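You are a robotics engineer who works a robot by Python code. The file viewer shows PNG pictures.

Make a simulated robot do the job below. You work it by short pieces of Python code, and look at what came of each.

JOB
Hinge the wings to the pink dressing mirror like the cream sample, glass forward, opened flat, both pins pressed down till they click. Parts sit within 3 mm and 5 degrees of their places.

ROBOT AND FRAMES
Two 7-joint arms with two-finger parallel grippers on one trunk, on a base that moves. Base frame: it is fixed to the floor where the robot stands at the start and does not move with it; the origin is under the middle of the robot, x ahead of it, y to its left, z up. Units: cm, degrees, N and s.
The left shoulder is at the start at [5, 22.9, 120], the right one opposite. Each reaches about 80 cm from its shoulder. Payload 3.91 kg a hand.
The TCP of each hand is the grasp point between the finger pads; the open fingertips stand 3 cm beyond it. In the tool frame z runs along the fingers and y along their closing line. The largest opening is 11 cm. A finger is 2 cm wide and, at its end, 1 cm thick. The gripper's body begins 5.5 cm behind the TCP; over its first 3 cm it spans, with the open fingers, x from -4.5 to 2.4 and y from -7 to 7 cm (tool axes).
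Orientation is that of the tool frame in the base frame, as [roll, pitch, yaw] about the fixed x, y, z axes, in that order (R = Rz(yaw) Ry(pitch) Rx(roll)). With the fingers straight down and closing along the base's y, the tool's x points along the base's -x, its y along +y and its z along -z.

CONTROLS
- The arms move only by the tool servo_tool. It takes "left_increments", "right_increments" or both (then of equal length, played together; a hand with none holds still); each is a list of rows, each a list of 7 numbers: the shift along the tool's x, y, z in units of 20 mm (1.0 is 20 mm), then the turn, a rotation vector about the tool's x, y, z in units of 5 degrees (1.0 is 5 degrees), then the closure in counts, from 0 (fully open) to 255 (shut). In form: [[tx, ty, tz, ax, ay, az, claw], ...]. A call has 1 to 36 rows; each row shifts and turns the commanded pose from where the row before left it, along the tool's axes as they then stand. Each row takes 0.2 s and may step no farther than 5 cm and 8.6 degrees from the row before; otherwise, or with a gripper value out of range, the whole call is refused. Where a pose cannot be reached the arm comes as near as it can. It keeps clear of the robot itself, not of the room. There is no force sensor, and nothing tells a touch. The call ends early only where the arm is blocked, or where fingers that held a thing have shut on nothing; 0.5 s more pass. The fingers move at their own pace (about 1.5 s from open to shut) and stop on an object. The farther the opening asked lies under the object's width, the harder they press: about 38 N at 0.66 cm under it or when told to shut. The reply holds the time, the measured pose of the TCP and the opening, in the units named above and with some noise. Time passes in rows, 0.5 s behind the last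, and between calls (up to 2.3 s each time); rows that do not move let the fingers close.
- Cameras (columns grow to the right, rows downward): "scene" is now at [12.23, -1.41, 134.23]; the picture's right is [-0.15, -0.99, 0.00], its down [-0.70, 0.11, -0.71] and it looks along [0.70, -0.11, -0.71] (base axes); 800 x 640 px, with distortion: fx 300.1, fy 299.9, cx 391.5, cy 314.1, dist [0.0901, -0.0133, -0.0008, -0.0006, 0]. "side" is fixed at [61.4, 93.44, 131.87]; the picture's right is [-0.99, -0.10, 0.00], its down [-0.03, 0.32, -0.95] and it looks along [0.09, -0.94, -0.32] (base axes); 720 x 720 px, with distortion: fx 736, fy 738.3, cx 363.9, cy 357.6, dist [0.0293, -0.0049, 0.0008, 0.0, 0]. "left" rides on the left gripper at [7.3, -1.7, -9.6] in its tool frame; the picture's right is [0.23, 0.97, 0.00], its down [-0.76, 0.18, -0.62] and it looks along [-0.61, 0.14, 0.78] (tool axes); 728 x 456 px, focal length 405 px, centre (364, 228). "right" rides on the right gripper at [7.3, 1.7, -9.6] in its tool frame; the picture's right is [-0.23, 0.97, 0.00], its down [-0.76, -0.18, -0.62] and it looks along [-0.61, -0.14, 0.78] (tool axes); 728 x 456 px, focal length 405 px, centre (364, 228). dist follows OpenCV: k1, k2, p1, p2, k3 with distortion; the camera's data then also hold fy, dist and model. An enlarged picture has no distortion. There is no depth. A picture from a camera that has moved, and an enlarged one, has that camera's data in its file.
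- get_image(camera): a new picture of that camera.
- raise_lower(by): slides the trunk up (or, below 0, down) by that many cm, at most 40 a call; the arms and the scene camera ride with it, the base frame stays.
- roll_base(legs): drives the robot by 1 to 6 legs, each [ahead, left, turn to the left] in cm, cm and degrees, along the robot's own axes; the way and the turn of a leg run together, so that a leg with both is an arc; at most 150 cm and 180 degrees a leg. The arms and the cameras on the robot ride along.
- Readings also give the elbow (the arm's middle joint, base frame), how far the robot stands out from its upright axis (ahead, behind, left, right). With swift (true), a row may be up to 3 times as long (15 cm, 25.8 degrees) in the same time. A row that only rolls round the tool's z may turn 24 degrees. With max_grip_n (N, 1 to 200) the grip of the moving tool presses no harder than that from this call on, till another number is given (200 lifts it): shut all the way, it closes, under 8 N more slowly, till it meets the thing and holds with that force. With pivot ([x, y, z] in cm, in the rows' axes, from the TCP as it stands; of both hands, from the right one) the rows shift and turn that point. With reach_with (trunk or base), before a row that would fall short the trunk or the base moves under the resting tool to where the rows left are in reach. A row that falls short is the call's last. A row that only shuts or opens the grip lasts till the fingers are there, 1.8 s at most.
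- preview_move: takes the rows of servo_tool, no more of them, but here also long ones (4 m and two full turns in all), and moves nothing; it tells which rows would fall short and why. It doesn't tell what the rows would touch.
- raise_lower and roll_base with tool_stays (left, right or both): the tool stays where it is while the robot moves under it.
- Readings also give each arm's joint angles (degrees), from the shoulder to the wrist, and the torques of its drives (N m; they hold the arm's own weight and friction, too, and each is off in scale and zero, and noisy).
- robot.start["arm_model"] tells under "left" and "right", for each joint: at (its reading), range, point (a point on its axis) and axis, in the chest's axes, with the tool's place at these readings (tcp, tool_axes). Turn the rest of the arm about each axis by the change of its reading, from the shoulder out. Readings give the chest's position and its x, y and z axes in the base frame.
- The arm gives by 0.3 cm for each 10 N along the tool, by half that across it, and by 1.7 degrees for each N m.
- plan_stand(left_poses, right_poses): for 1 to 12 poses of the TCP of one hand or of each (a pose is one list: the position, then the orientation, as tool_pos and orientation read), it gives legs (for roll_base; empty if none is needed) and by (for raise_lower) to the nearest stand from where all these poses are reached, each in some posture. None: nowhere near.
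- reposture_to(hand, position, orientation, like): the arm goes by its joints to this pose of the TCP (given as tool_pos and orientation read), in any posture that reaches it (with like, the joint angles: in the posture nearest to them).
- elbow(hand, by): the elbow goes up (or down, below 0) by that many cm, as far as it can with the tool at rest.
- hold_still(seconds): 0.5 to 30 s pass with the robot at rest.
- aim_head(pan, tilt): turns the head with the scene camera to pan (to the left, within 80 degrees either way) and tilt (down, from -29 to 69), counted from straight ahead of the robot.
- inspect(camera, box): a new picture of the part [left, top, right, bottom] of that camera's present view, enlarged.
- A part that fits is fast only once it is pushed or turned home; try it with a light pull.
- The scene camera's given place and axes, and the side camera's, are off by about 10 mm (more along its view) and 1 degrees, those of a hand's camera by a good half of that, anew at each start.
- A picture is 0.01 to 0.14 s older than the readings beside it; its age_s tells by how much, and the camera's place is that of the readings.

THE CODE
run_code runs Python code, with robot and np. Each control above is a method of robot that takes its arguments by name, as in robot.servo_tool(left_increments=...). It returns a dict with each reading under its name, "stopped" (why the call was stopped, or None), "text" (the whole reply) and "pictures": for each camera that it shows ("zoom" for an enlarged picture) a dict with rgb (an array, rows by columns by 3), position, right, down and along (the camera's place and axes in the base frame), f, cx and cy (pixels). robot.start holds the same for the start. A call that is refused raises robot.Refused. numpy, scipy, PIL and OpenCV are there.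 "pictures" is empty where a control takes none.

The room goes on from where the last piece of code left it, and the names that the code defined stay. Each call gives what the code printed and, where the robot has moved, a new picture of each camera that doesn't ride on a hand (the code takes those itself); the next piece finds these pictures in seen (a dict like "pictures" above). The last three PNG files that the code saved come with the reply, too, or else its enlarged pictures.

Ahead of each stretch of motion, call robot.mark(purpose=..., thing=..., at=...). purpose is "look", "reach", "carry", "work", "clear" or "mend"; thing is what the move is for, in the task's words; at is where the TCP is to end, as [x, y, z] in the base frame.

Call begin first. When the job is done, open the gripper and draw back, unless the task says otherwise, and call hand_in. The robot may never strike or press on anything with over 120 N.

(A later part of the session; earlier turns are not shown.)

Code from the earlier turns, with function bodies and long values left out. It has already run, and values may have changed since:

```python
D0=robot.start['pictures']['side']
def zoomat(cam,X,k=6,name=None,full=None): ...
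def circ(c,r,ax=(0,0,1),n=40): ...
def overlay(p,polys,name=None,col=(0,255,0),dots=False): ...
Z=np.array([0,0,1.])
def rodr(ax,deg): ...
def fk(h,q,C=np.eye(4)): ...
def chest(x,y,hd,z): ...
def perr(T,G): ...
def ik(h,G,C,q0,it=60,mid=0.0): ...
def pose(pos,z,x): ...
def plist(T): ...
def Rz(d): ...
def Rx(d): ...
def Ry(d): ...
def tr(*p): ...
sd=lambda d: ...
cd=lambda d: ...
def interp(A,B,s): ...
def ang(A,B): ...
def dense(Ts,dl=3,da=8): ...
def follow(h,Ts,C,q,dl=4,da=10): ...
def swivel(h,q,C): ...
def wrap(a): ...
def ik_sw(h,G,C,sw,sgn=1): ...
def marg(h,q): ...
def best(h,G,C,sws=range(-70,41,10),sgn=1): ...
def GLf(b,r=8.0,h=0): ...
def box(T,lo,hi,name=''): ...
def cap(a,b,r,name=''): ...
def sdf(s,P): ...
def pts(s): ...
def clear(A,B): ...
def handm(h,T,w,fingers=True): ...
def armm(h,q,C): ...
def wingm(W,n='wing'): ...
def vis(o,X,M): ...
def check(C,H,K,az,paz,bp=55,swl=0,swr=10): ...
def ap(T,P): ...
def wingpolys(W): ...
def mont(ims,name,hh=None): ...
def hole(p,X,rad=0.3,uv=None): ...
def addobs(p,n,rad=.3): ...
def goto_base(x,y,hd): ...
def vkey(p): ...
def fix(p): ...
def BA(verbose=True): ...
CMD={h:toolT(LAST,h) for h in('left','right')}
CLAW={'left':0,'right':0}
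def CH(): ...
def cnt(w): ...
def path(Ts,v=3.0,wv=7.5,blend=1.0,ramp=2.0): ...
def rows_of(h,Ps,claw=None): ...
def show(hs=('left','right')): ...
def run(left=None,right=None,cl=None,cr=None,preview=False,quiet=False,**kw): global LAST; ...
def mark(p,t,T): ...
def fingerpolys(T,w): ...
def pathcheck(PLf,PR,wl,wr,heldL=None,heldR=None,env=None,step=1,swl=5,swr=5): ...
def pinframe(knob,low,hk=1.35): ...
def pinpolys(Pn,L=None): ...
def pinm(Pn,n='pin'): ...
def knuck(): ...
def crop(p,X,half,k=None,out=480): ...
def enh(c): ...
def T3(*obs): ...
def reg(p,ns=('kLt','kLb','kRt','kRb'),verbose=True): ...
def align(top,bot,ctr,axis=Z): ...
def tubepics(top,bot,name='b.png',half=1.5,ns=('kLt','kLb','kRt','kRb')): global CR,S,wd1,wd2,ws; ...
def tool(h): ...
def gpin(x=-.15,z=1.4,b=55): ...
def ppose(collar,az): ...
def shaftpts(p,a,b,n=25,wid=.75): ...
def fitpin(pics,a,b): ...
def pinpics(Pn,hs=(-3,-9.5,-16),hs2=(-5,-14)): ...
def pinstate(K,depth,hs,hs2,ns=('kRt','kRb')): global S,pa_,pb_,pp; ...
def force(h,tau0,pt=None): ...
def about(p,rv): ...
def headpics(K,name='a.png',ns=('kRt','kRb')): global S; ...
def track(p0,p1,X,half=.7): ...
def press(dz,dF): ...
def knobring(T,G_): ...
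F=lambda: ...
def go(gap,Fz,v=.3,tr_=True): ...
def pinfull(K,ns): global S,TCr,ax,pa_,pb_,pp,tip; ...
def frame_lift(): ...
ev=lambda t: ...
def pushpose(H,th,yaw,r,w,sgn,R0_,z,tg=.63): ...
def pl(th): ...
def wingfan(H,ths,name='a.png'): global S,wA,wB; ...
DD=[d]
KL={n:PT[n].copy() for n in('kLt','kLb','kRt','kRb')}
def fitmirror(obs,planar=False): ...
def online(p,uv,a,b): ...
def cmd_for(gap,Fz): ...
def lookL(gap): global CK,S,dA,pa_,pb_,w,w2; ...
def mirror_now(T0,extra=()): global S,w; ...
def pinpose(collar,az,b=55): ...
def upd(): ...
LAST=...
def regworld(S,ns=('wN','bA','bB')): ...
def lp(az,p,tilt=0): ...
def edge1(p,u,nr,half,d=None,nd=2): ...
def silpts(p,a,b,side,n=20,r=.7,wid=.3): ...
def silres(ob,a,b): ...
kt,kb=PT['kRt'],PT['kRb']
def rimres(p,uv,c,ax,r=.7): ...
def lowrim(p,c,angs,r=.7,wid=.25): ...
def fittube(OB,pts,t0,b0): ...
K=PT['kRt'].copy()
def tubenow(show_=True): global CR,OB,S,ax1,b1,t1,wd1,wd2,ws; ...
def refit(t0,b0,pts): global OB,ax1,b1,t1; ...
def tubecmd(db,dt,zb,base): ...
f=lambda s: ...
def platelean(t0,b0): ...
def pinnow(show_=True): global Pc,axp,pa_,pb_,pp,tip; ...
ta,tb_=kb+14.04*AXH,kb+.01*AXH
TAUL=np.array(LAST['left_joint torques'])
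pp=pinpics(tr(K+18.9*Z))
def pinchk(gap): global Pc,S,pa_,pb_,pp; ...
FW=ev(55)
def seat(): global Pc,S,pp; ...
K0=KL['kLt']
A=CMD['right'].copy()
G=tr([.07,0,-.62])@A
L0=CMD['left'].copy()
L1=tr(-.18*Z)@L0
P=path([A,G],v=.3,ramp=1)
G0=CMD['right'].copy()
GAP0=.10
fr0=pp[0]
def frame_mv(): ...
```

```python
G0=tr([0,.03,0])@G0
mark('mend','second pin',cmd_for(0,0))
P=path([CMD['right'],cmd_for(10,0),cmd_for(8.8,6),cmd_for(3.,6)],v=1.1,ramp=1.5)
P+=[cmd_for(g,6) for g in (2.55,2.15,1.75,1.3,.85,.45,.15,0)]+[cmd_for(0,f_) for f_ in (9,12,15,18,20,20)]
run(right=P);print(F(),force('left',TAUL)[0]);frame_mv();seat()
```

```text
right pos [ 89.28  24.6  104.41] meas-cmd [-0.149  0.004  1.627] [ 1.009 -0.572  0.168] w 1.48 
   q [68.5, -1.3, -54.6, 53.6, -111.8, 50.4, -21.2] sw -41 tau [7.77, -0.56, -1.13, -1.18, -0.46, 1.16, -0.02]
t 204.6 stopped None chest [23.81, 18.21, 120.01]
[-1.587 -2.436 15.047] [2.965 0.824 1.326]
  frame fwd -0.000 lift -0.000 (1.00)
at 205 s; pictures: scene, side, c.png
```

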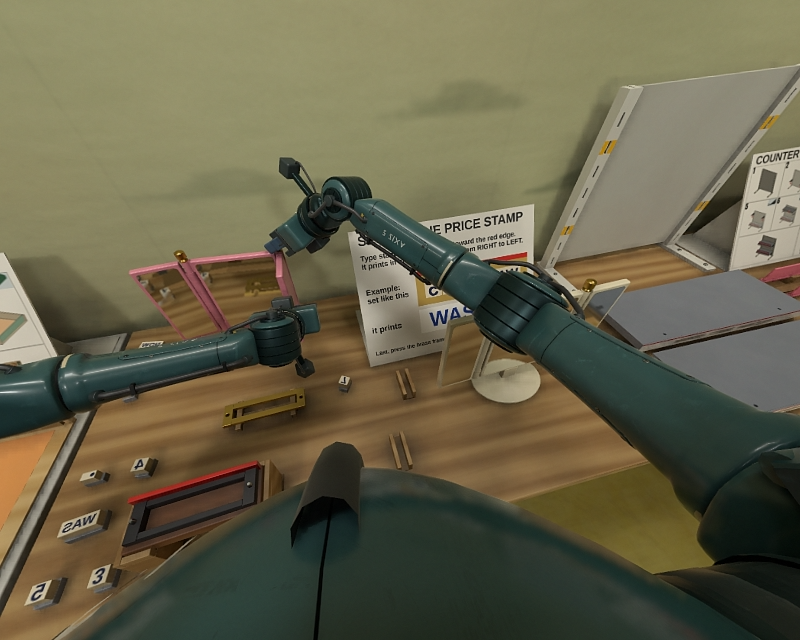

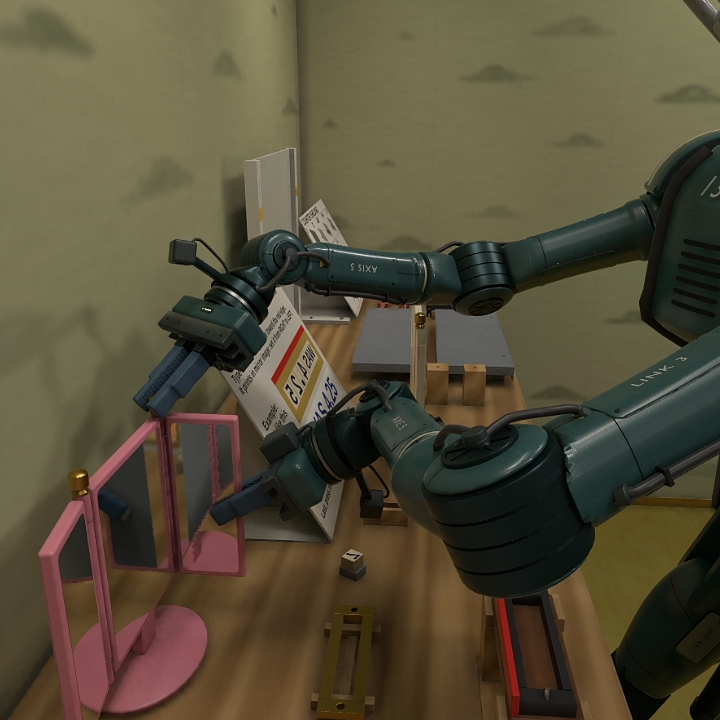

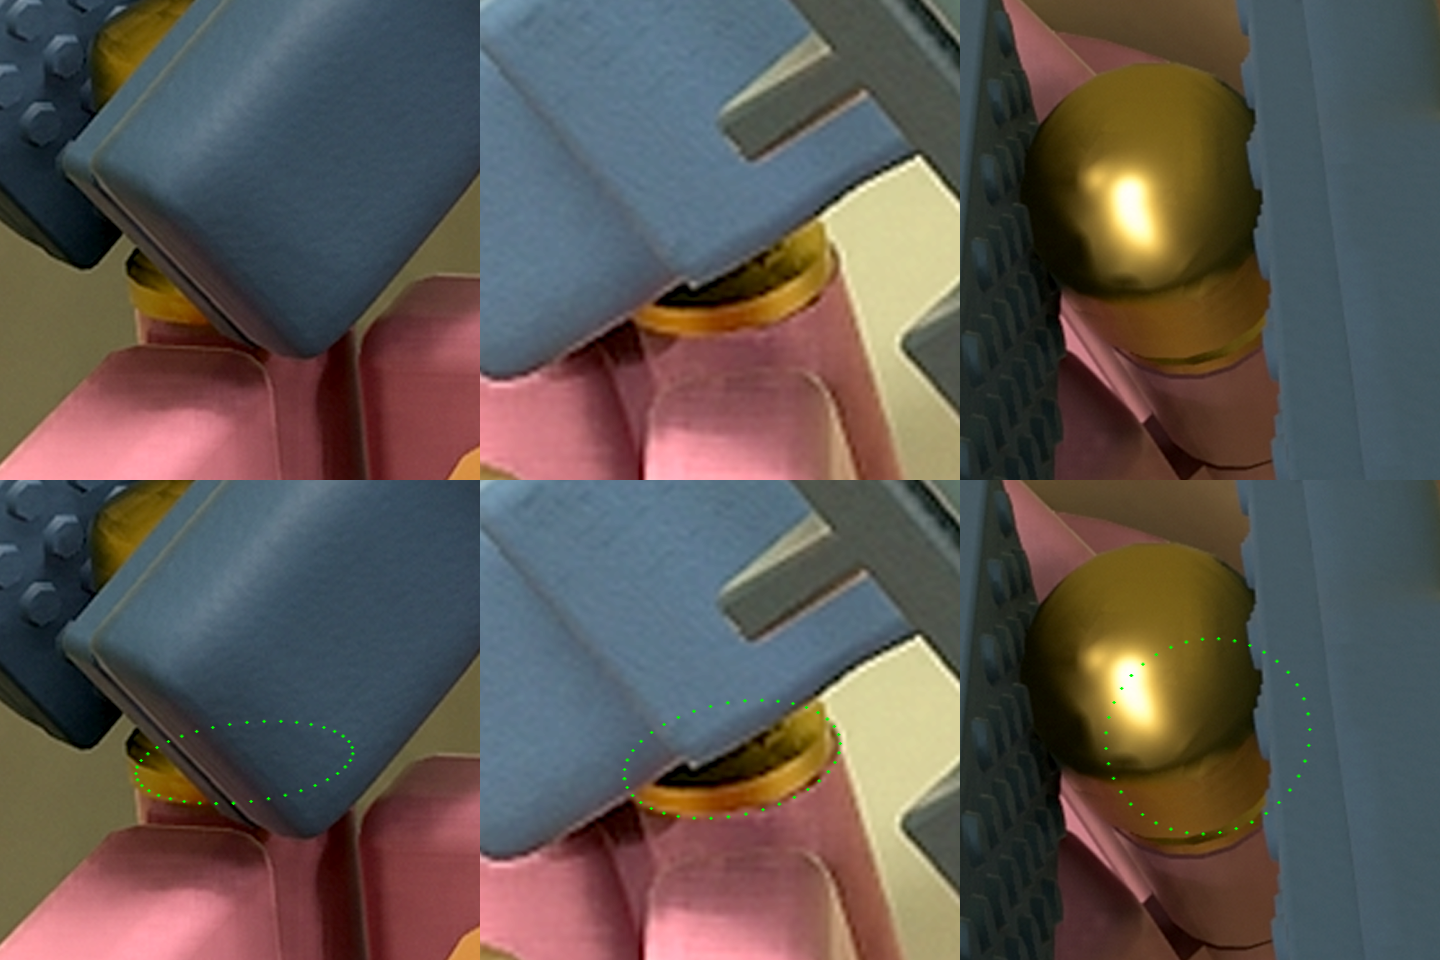

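```python
mark('work','second pin',cmd_for(0,0))
B=tr([-.03,-.04,-.4])@CMD['right']
run(right=path([CMD['right'],B],v=.2,ramp=1),quiet=True);f20=F();print(f20,force('left',TAUL)[0]);frame_mv()
off=(20+.4/.072-f20[2])*.072;print('offset',off)
run(right=path([B,cmd_for(-off,2.5)],v=.4,ramp=1),quiet=True);print(F(),force('left',TAUL)[0],LAST['right_joint torques']);frame_mv();seat()
```

```text
[-2.598 -4.612 21.226] [3.599 0.695 0.754]
  frame fwd -0.000 lift -0.000 (1.00)
offset 0.3117361976976497
[3.388 1.679 2.938] [0.86  0.383 2.47 ] [14.79, -0.28, 2.11, 1.81, 0.26, 0.04, 0.07]
  frame fwd -0.000 lift -0.000 (1.00)
at 207 s; pictures: scene, side, c.png
```

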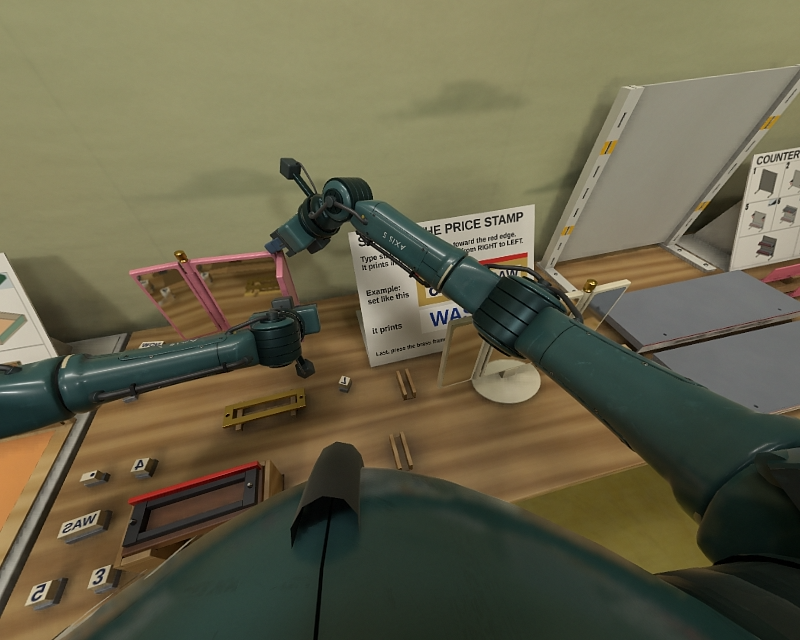

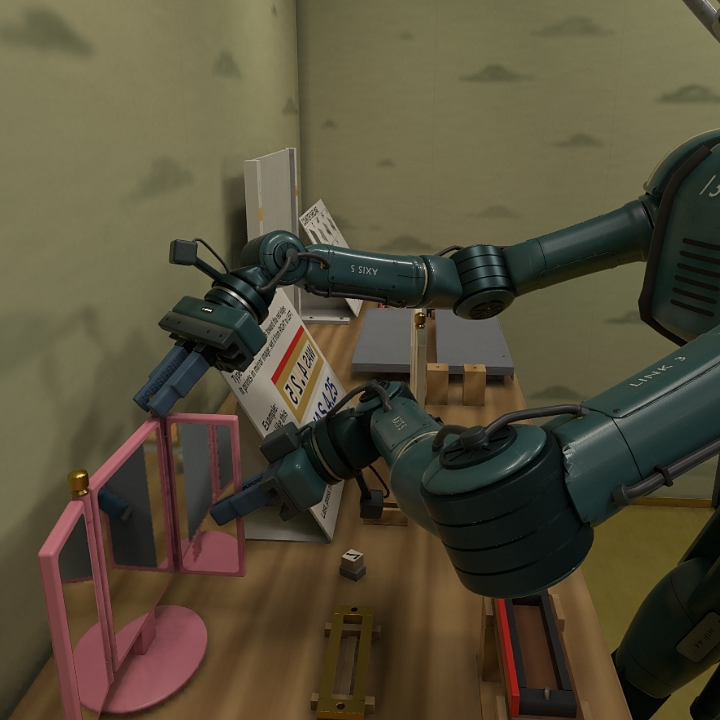

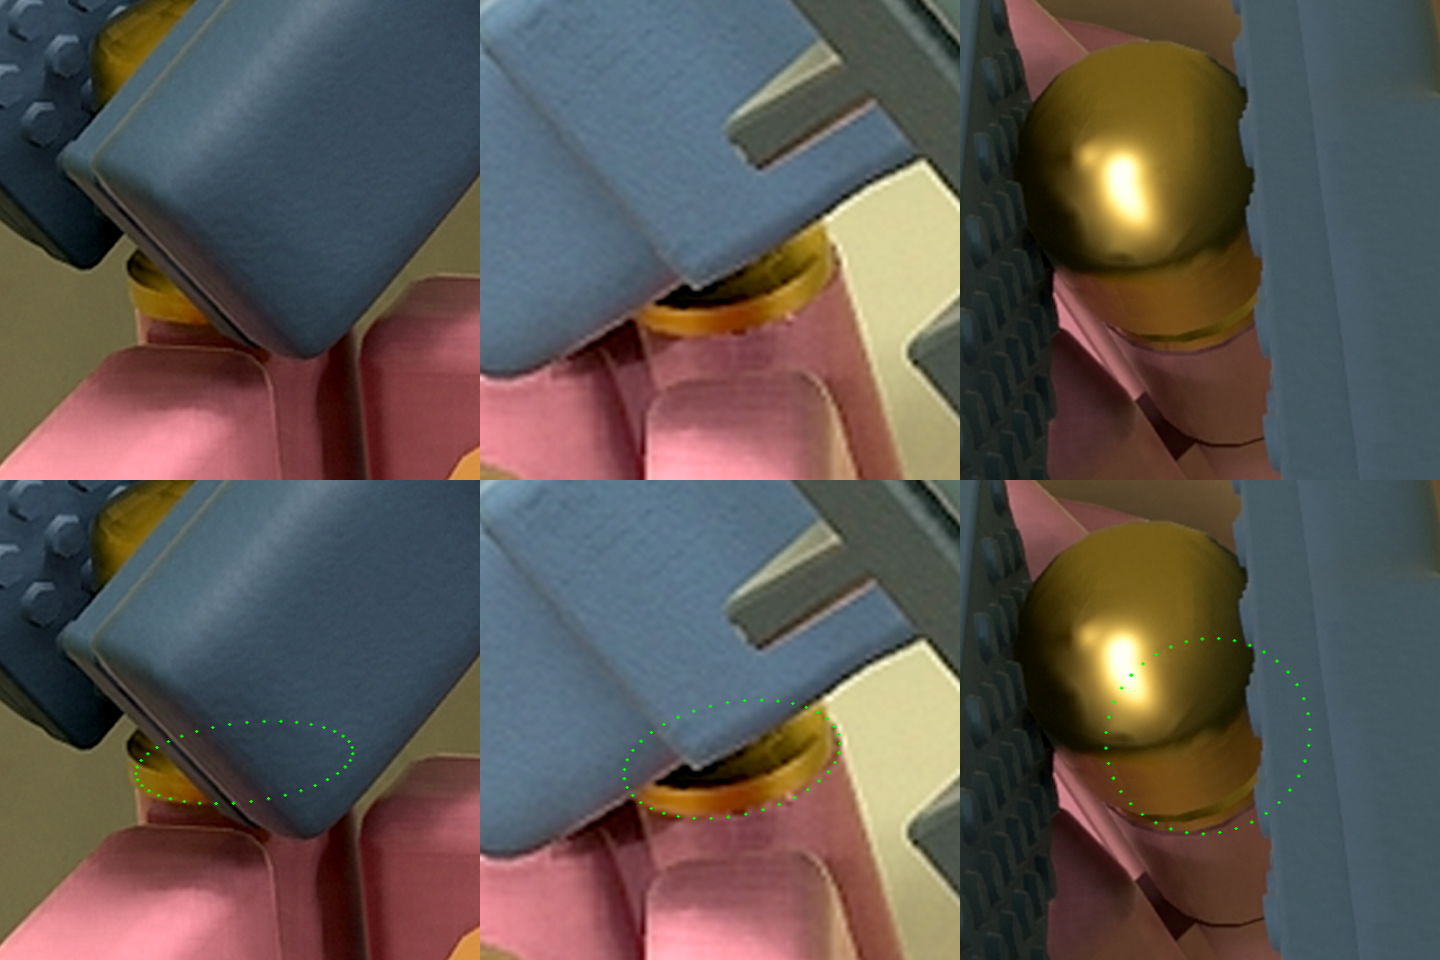

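```python
B=tr(.33*Z+.03*FW)@CMD['right'];mark('work','second pin',B)
run(right=path([CMD['right'],B],v=.15,ramp=1),quiet=True);print(F(),force('left',TAUL)[0],LAST['right_joint torques']);frame_mv();seat()
```

```text
[ 1.783  1.318 -1.408] [1.467 0.454 2.322] [18.48, -1.41, 3.41, 2.86, 0.25, -0.8, 0.02]
  frame fwd -0.000 lift -0.000 (1.00)
at 208 s; pictures: scene, side, c.png
```

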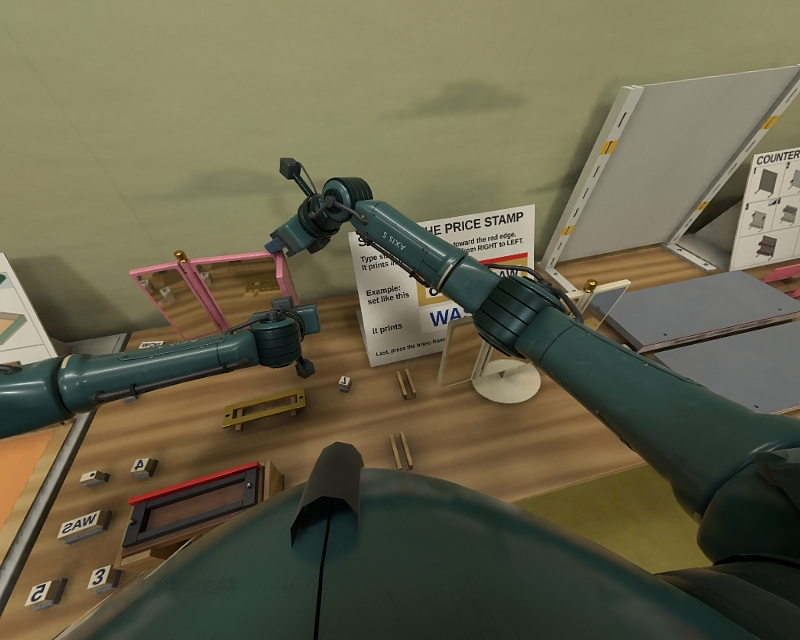

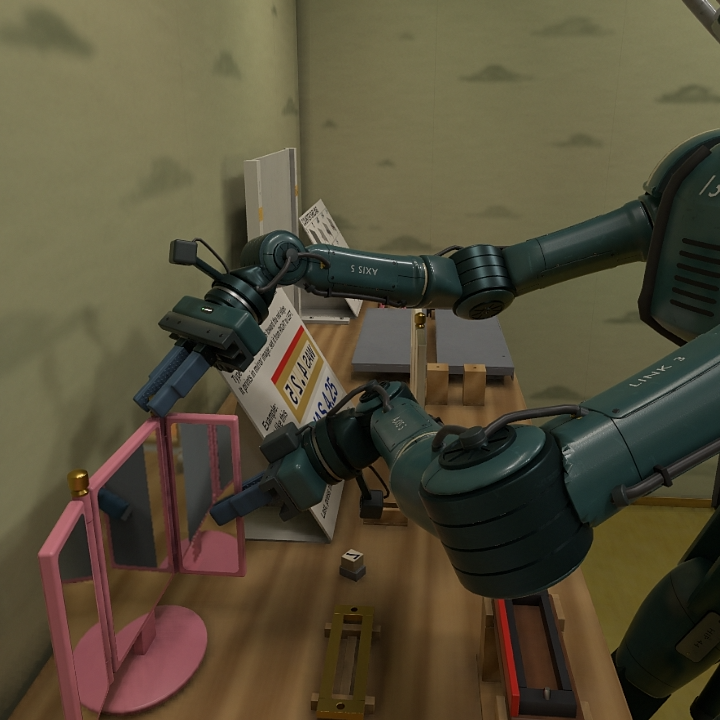

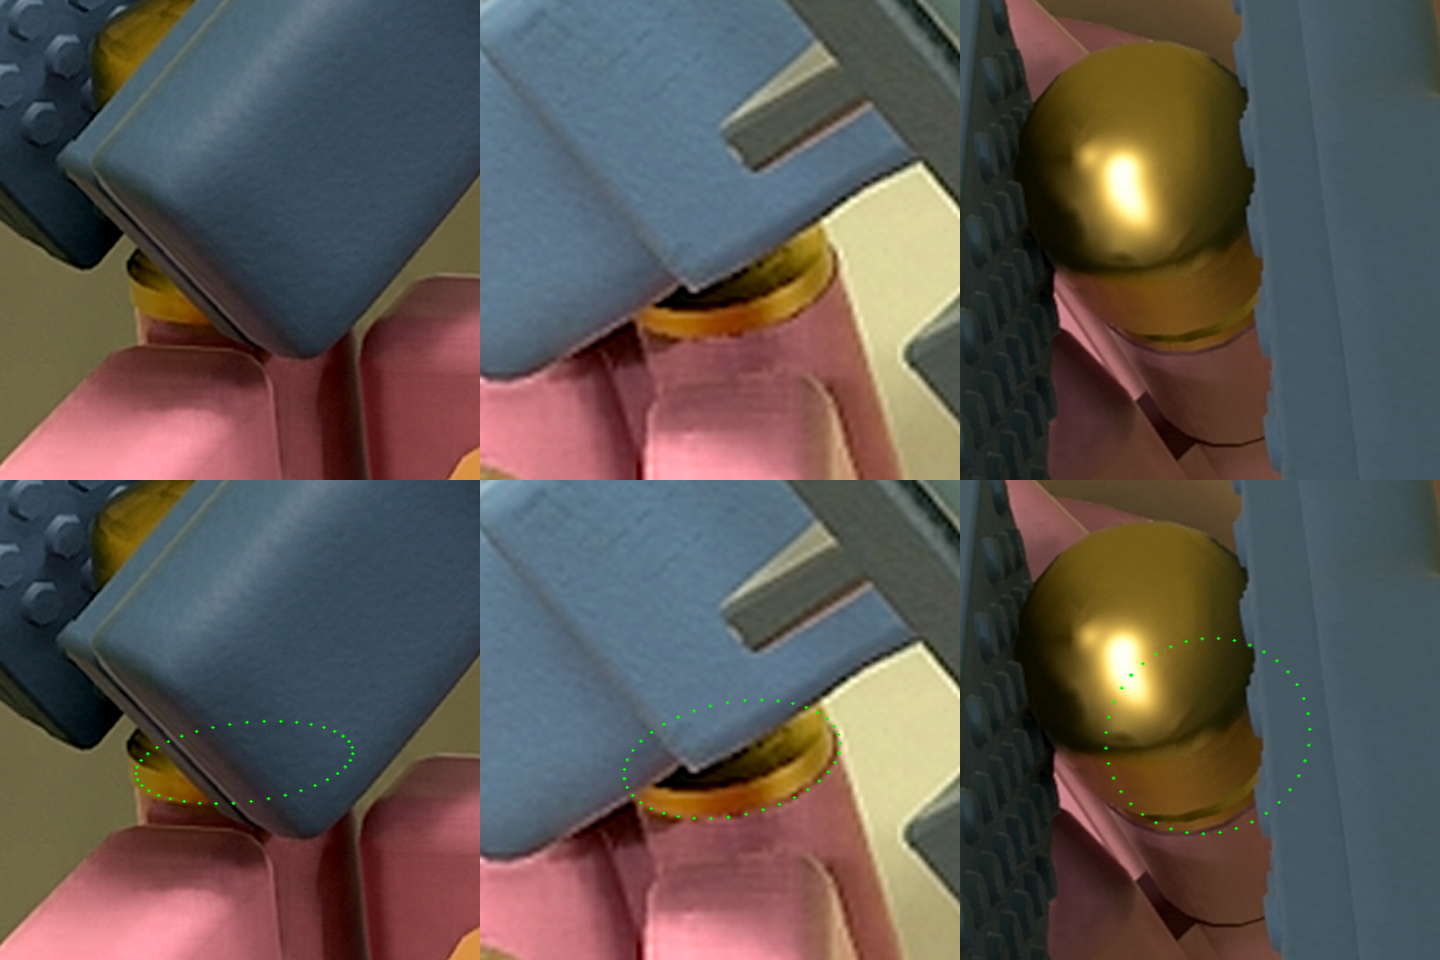

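```python
B=tr(.19*Z+.02*FW)@CMD['right'];mark('work','second pin',B)
run(right=path([CMD['right'],B],v=.1,ramp=1),quiet=True);print(F(),force('left',TAUL)[0],LAST['right_joint torques']);frame_mv();seat()
```

```text
[ 0.984  0.34  -9.123] [0.247 1.165 4.676] [22.94, -2.75, 6.11, 4.96, 0.73, -2.17, -0.05]
  frame fwd 0.031 lift 0.025 (1.00)
at 209 s; pictures: scene, side, c.png
```

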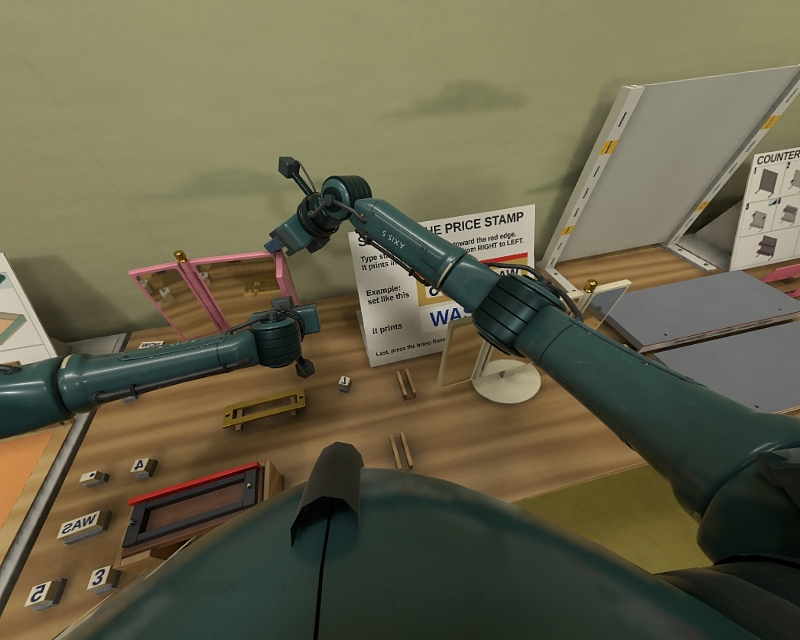

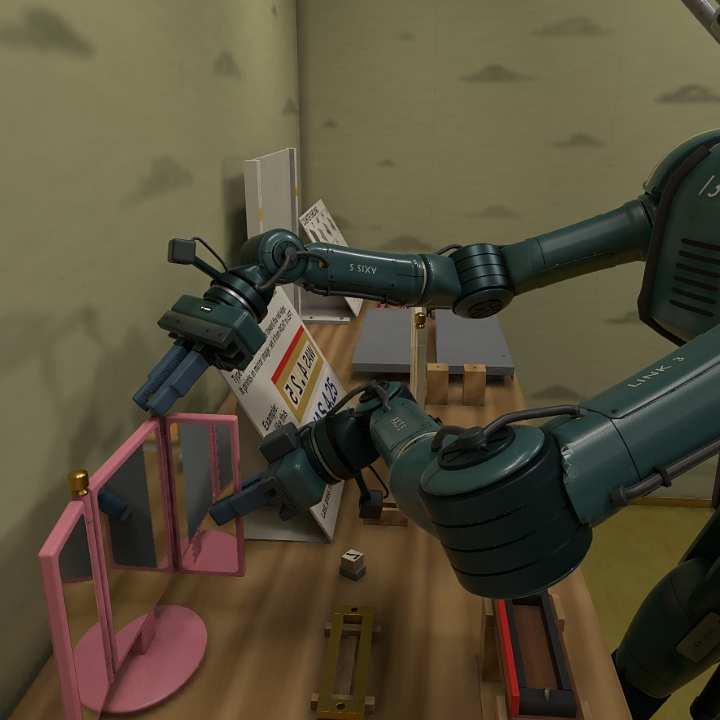

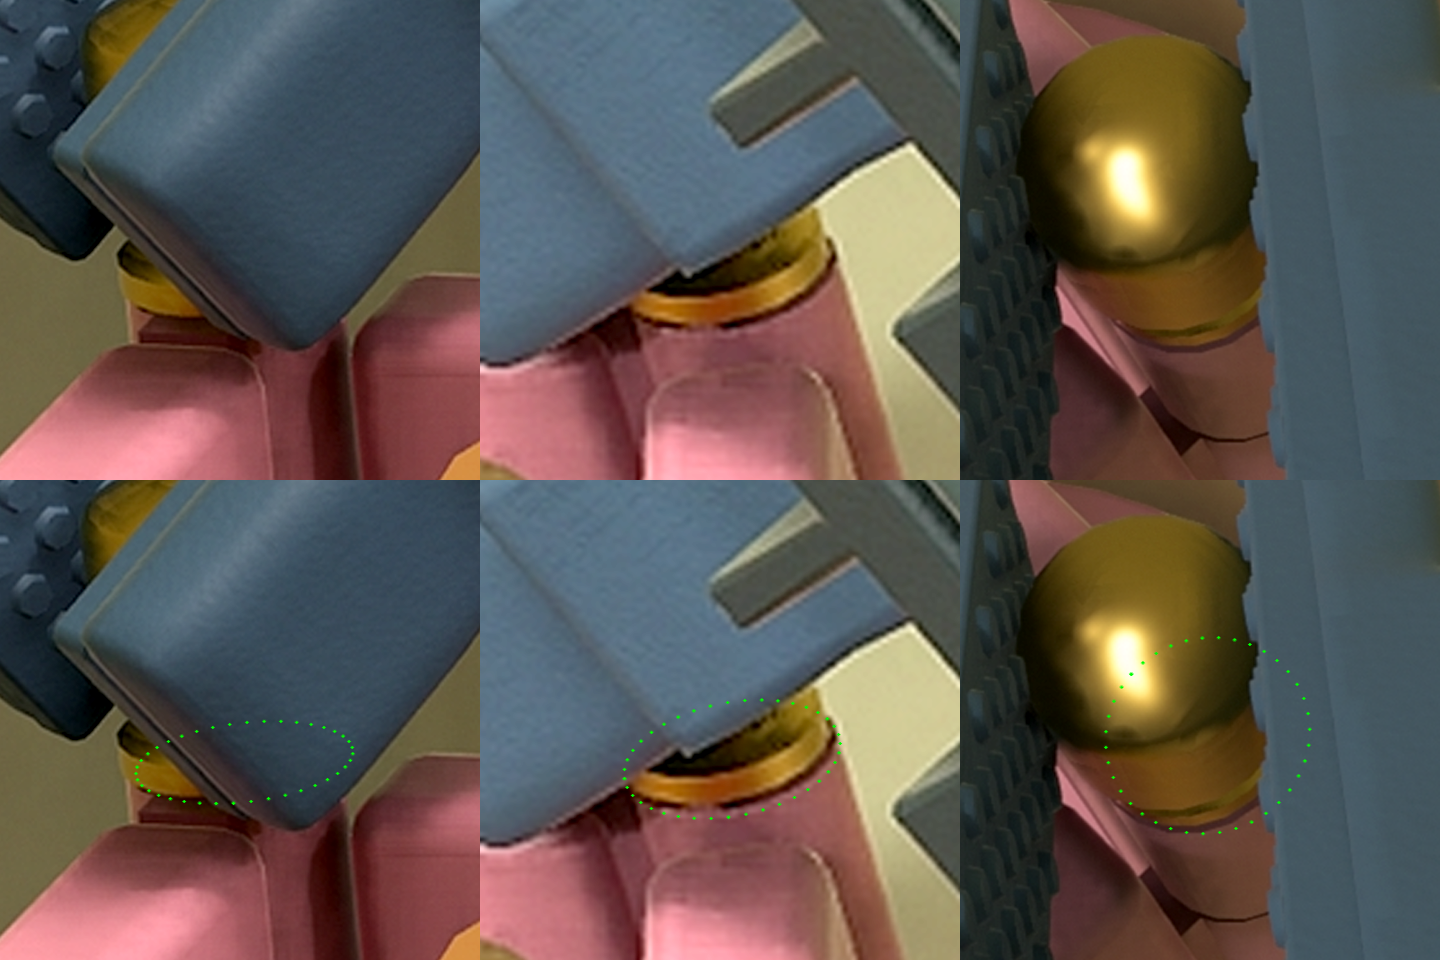

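```python
pp9=pp
B=tr(-.25*Z)@CMD['right'];mark('clear','second pin',B)
run(right=[B,B,B],cr=cnt(2.6));print(F(),force('left',TAUL)[0]);frame_mv();seat()
```

```text
right pos [ 89.14  24.64 104.11] meas-cmd [-0.195  0.18   0.123] [ 0.123 -0.095  0.005] w 2.54 
   q [67.5, -1.8, -52.9, 53.9, -113.7, 51.3, -21.5] sw -43 tau [16.44, -0.86, 3.14, 2.78, 0.42, -0.89, -0.05]
t 210.5 stopped None chest [23.99, 18.13, 120.06]
[ 0.509 -0.77   0.254] [ 1.659 -0.015  2.877]
  frame fwd 0.173 lift -0.089 (0.99)
at 211 s; pictures: scene, side, c.png
```

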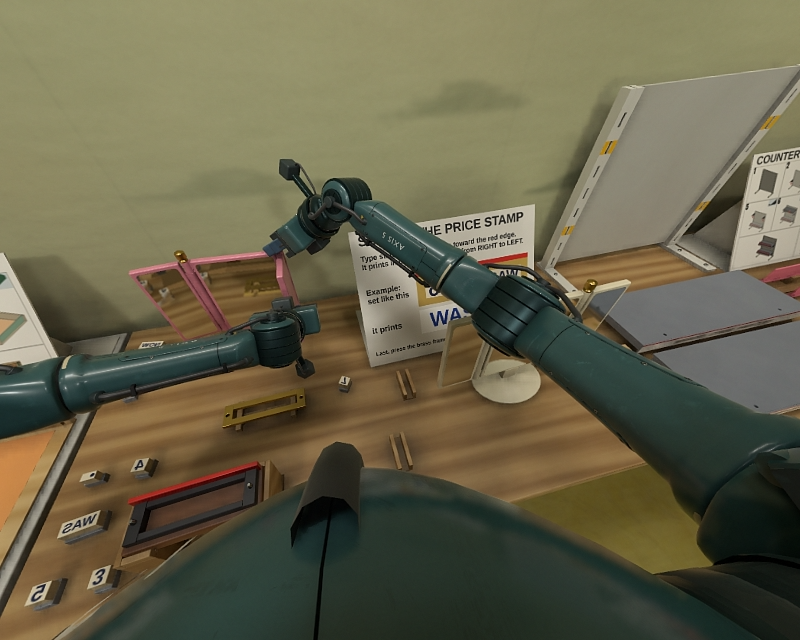

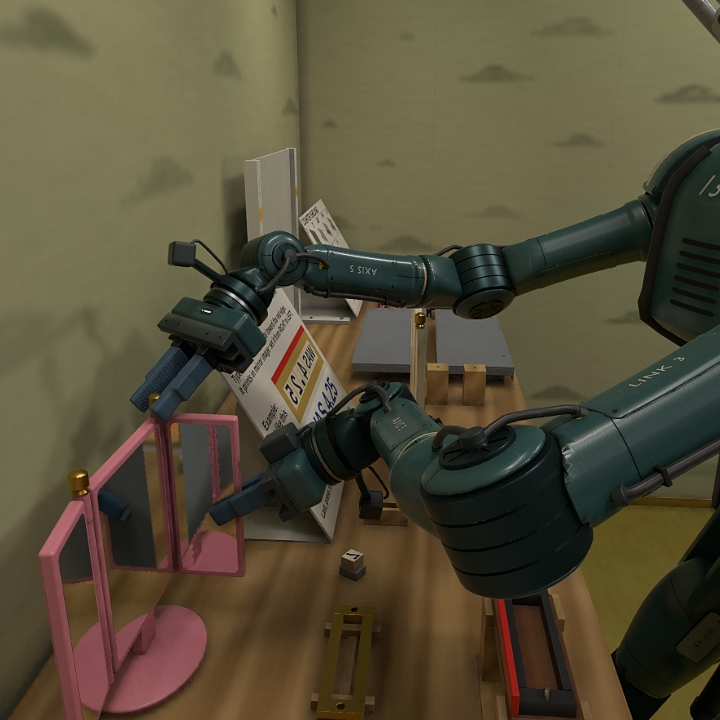

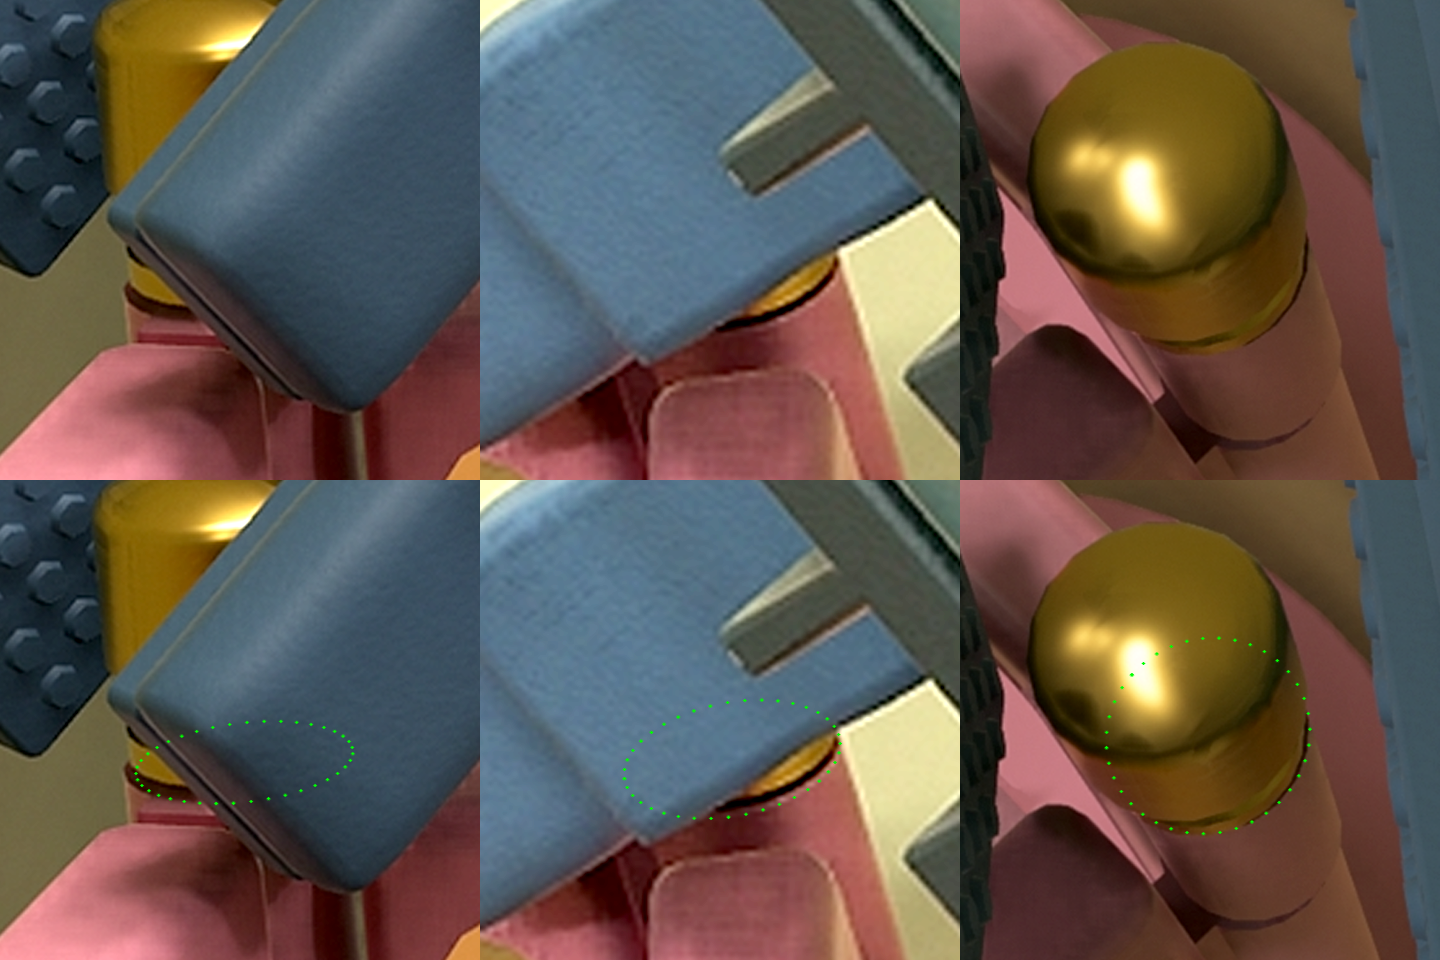

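```python
A=CMD['right'].copy();G=tr([-.02,-.04,.6])@A
mark('mend','second pin',tr(13*Z)@G)
P=path([A,G],v=.3,ramp=1)
run(right=P+[G],cr=[cnt(2.2)]*len(P)+[255],max_grip_n=32)
f0=F();print(f0,force('left',TAUL)[0]);K=K+[.07,.01,0];fr0=zoomat('side',K,6,full=D0)
if np.abs(f0).max()<4 and 1.3<LAST['right_gripper_width']<1.6:
    G0=CMD['right'].copy();GAP0=.08
    run(right=path([G0,cmd_for(GAP0,-5),cmd_for(9.3,-5),cmd_for(10.8,0),cmd_for(13.5,0)],v=1.0,ramp=3));print(F(),force('left',TAUL)[0]);frame_mv();pinchk(13.5)
```

```text
right pos [ 89.21  24.43 104.68] meas-cmd [-0.105  0.01   0.093] [ 0.205 -0.152  0.105] w 1.46 
   q [68.1, -1.6, -52.8, 54.3, -113.6, 51.8, -21.1] sw -43 tau [15.87, -0.92, 3.24, 2.57, 0.3, -0.65, 0.02]
t 212.3 stopped None chest [23.98, 18.13, 120.06]
[1.229 0.213 0.74 ] [1.154 0.356 3.728]
right pos [ 89.19  24.47 118.25] meas-cmd [-0.125  0.05   0.243] [0.288 0.142 0.213] w 1.46 
   q [82.7, -3.3, -49.7, 51.5, -109.2, 62.5, -16.0] sw -40 tau [17.54, 0.61, 3.52, 2.45, 0.12, -1.12, -0.02]
t 216.2 stopped None chest [23.98, 18.13, 120.06]
[-0.724  0.947 -0.919] [ 3.172 -0.234  2.827]
  frame fwd -0.034 lift 0.011 (0.99)
scene 25 med res 0.001 width 0.51
side 22 med res 0.001 width 0.52
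[-0.082 -0.114 12.5  ] [-0.049 -0.039  0.8  ]
at 216 s; pictures: scene, side, c.png
```

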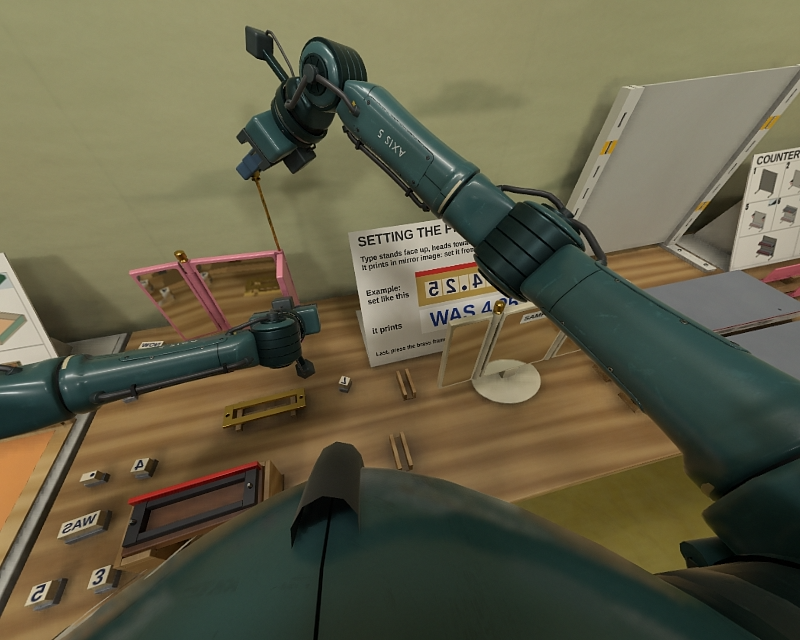

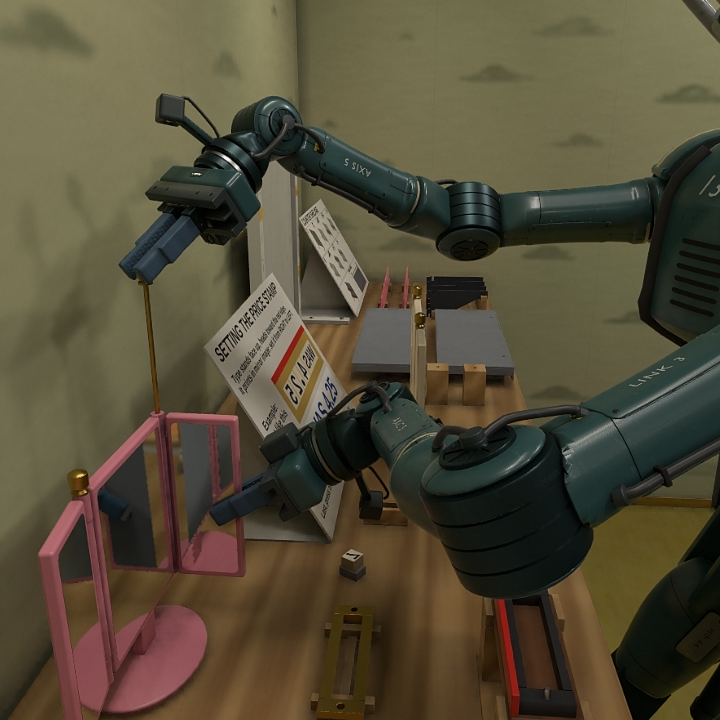

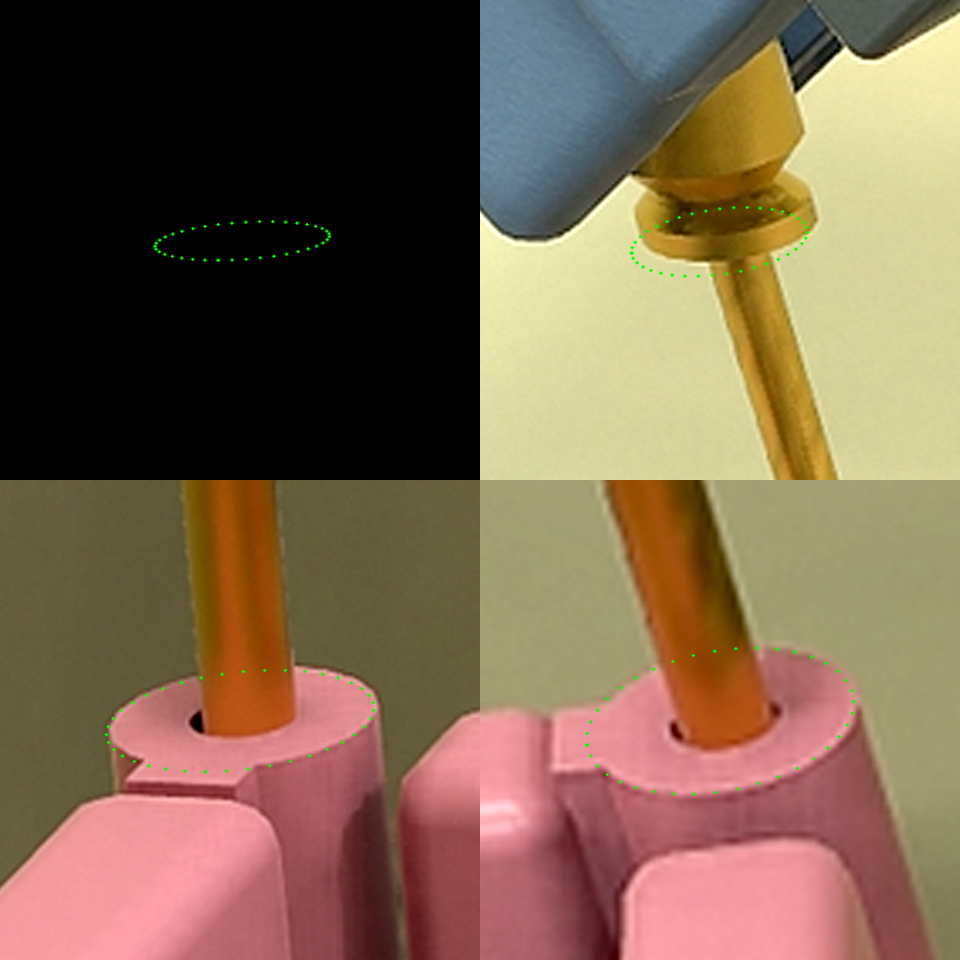

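```python
sh=np.array([.075,-.015,0]);K=kt+sh
t0,b0=tubenow(False);t0=ta+sh;b0=tb_+sh;platelean(t0,b0)
```

```text
pred [90.098 25.723 99.308] [90.236 25.769 85.278]
knuckle px scene [  1.096 -15.281] side [ -5.271 -29.227]
inner edge top/bot 0.279 0.394  outer 0.385 0.296 -> foot further in than model by 0.096 / 0.087
at 216 s; pictures: a.png, b.png
```

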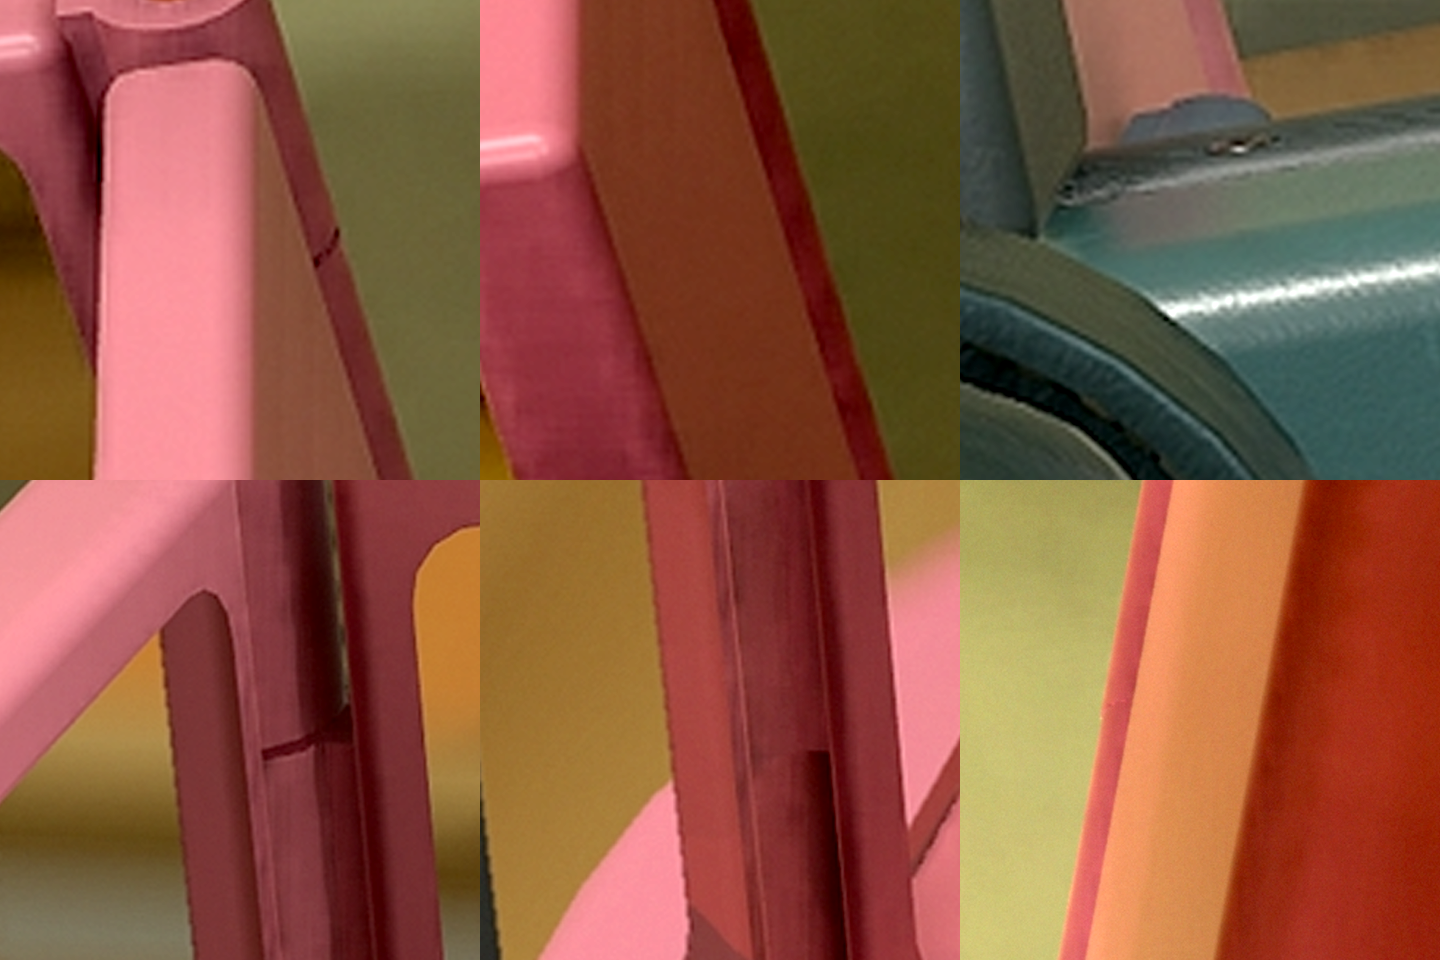

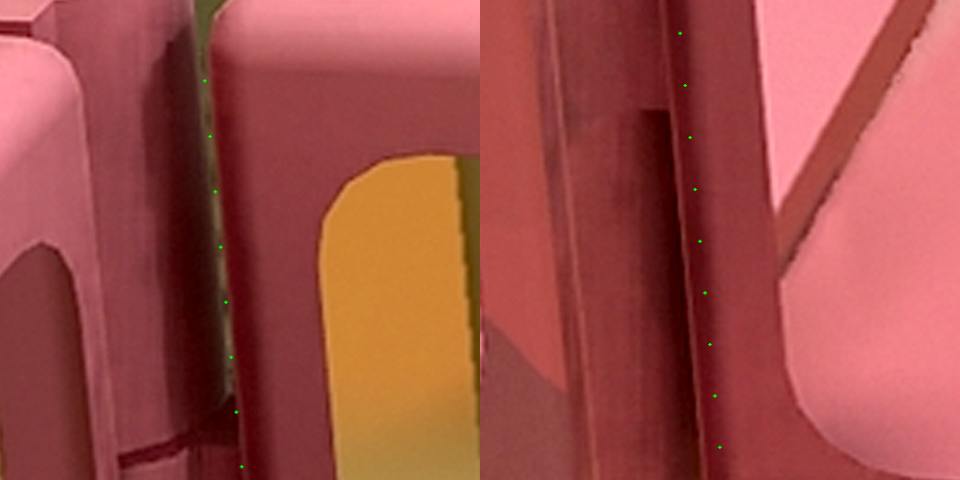

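```python
G0=tr([.03,.04,0])@G0
mark('mend','second pin',cmd_for(0,0))
P=path([CMD['right'],cmd_for(10,0),cmd_for(8.8,6),cmd_for(3.,6)],v=1.1,ramp=1.5)
P+=[cmd_for(g,6) for g in (2.55,2.15,1.75,1.3,.85,.45,.15,0)]+[tr(-.006*(f_-6)*FW)@cmd_for(0,f_) for f_ in (9,12,16,19,22,22)]
L2=tr([.1,0,.1])@CMD['left']
run(right=P,left=path([CMD['left'],L2],v=.03,ramp=1));f20=F();print(f20,force('left',TAUL)[0]);frame_mv();seat()
```

```text
left pos [81.8  25.69 92.08] meas-cmd [-0.131  0.083  0.026] [ 0.263 -0.437 -0.357] w 1.15 
   q [66.0, 33.1, -92.9, 101.0, 7.3, -71.9, 92.4] sw -5 tau [13.83, 0.4, 5.94, 1.96, -1.03, -0.5, -0.02]
right pos [ 89.35  24.69 104.68] meas-cmd [-0.094  0.089  1.739] [ 1.045 -1.015  0.18 ] w 1.47 
   q [68.1, -1.7, -53.2, 53.9, -113.2, 51.0, -21.4] sw -42 tau [3.09, 0.29, -2.97, -2.03, -0.45, 2.15, -0.08]
t 221.5 stopped None chest [23.84, 18.09, 120.0]
[ 0.037 -3.125 20.62 ] [ 1.667 -1.523 -1.709]
  frame fwd -0.016 lift -0.004 (1.00)
at 222 s; pictures: scene, side, c.png
```

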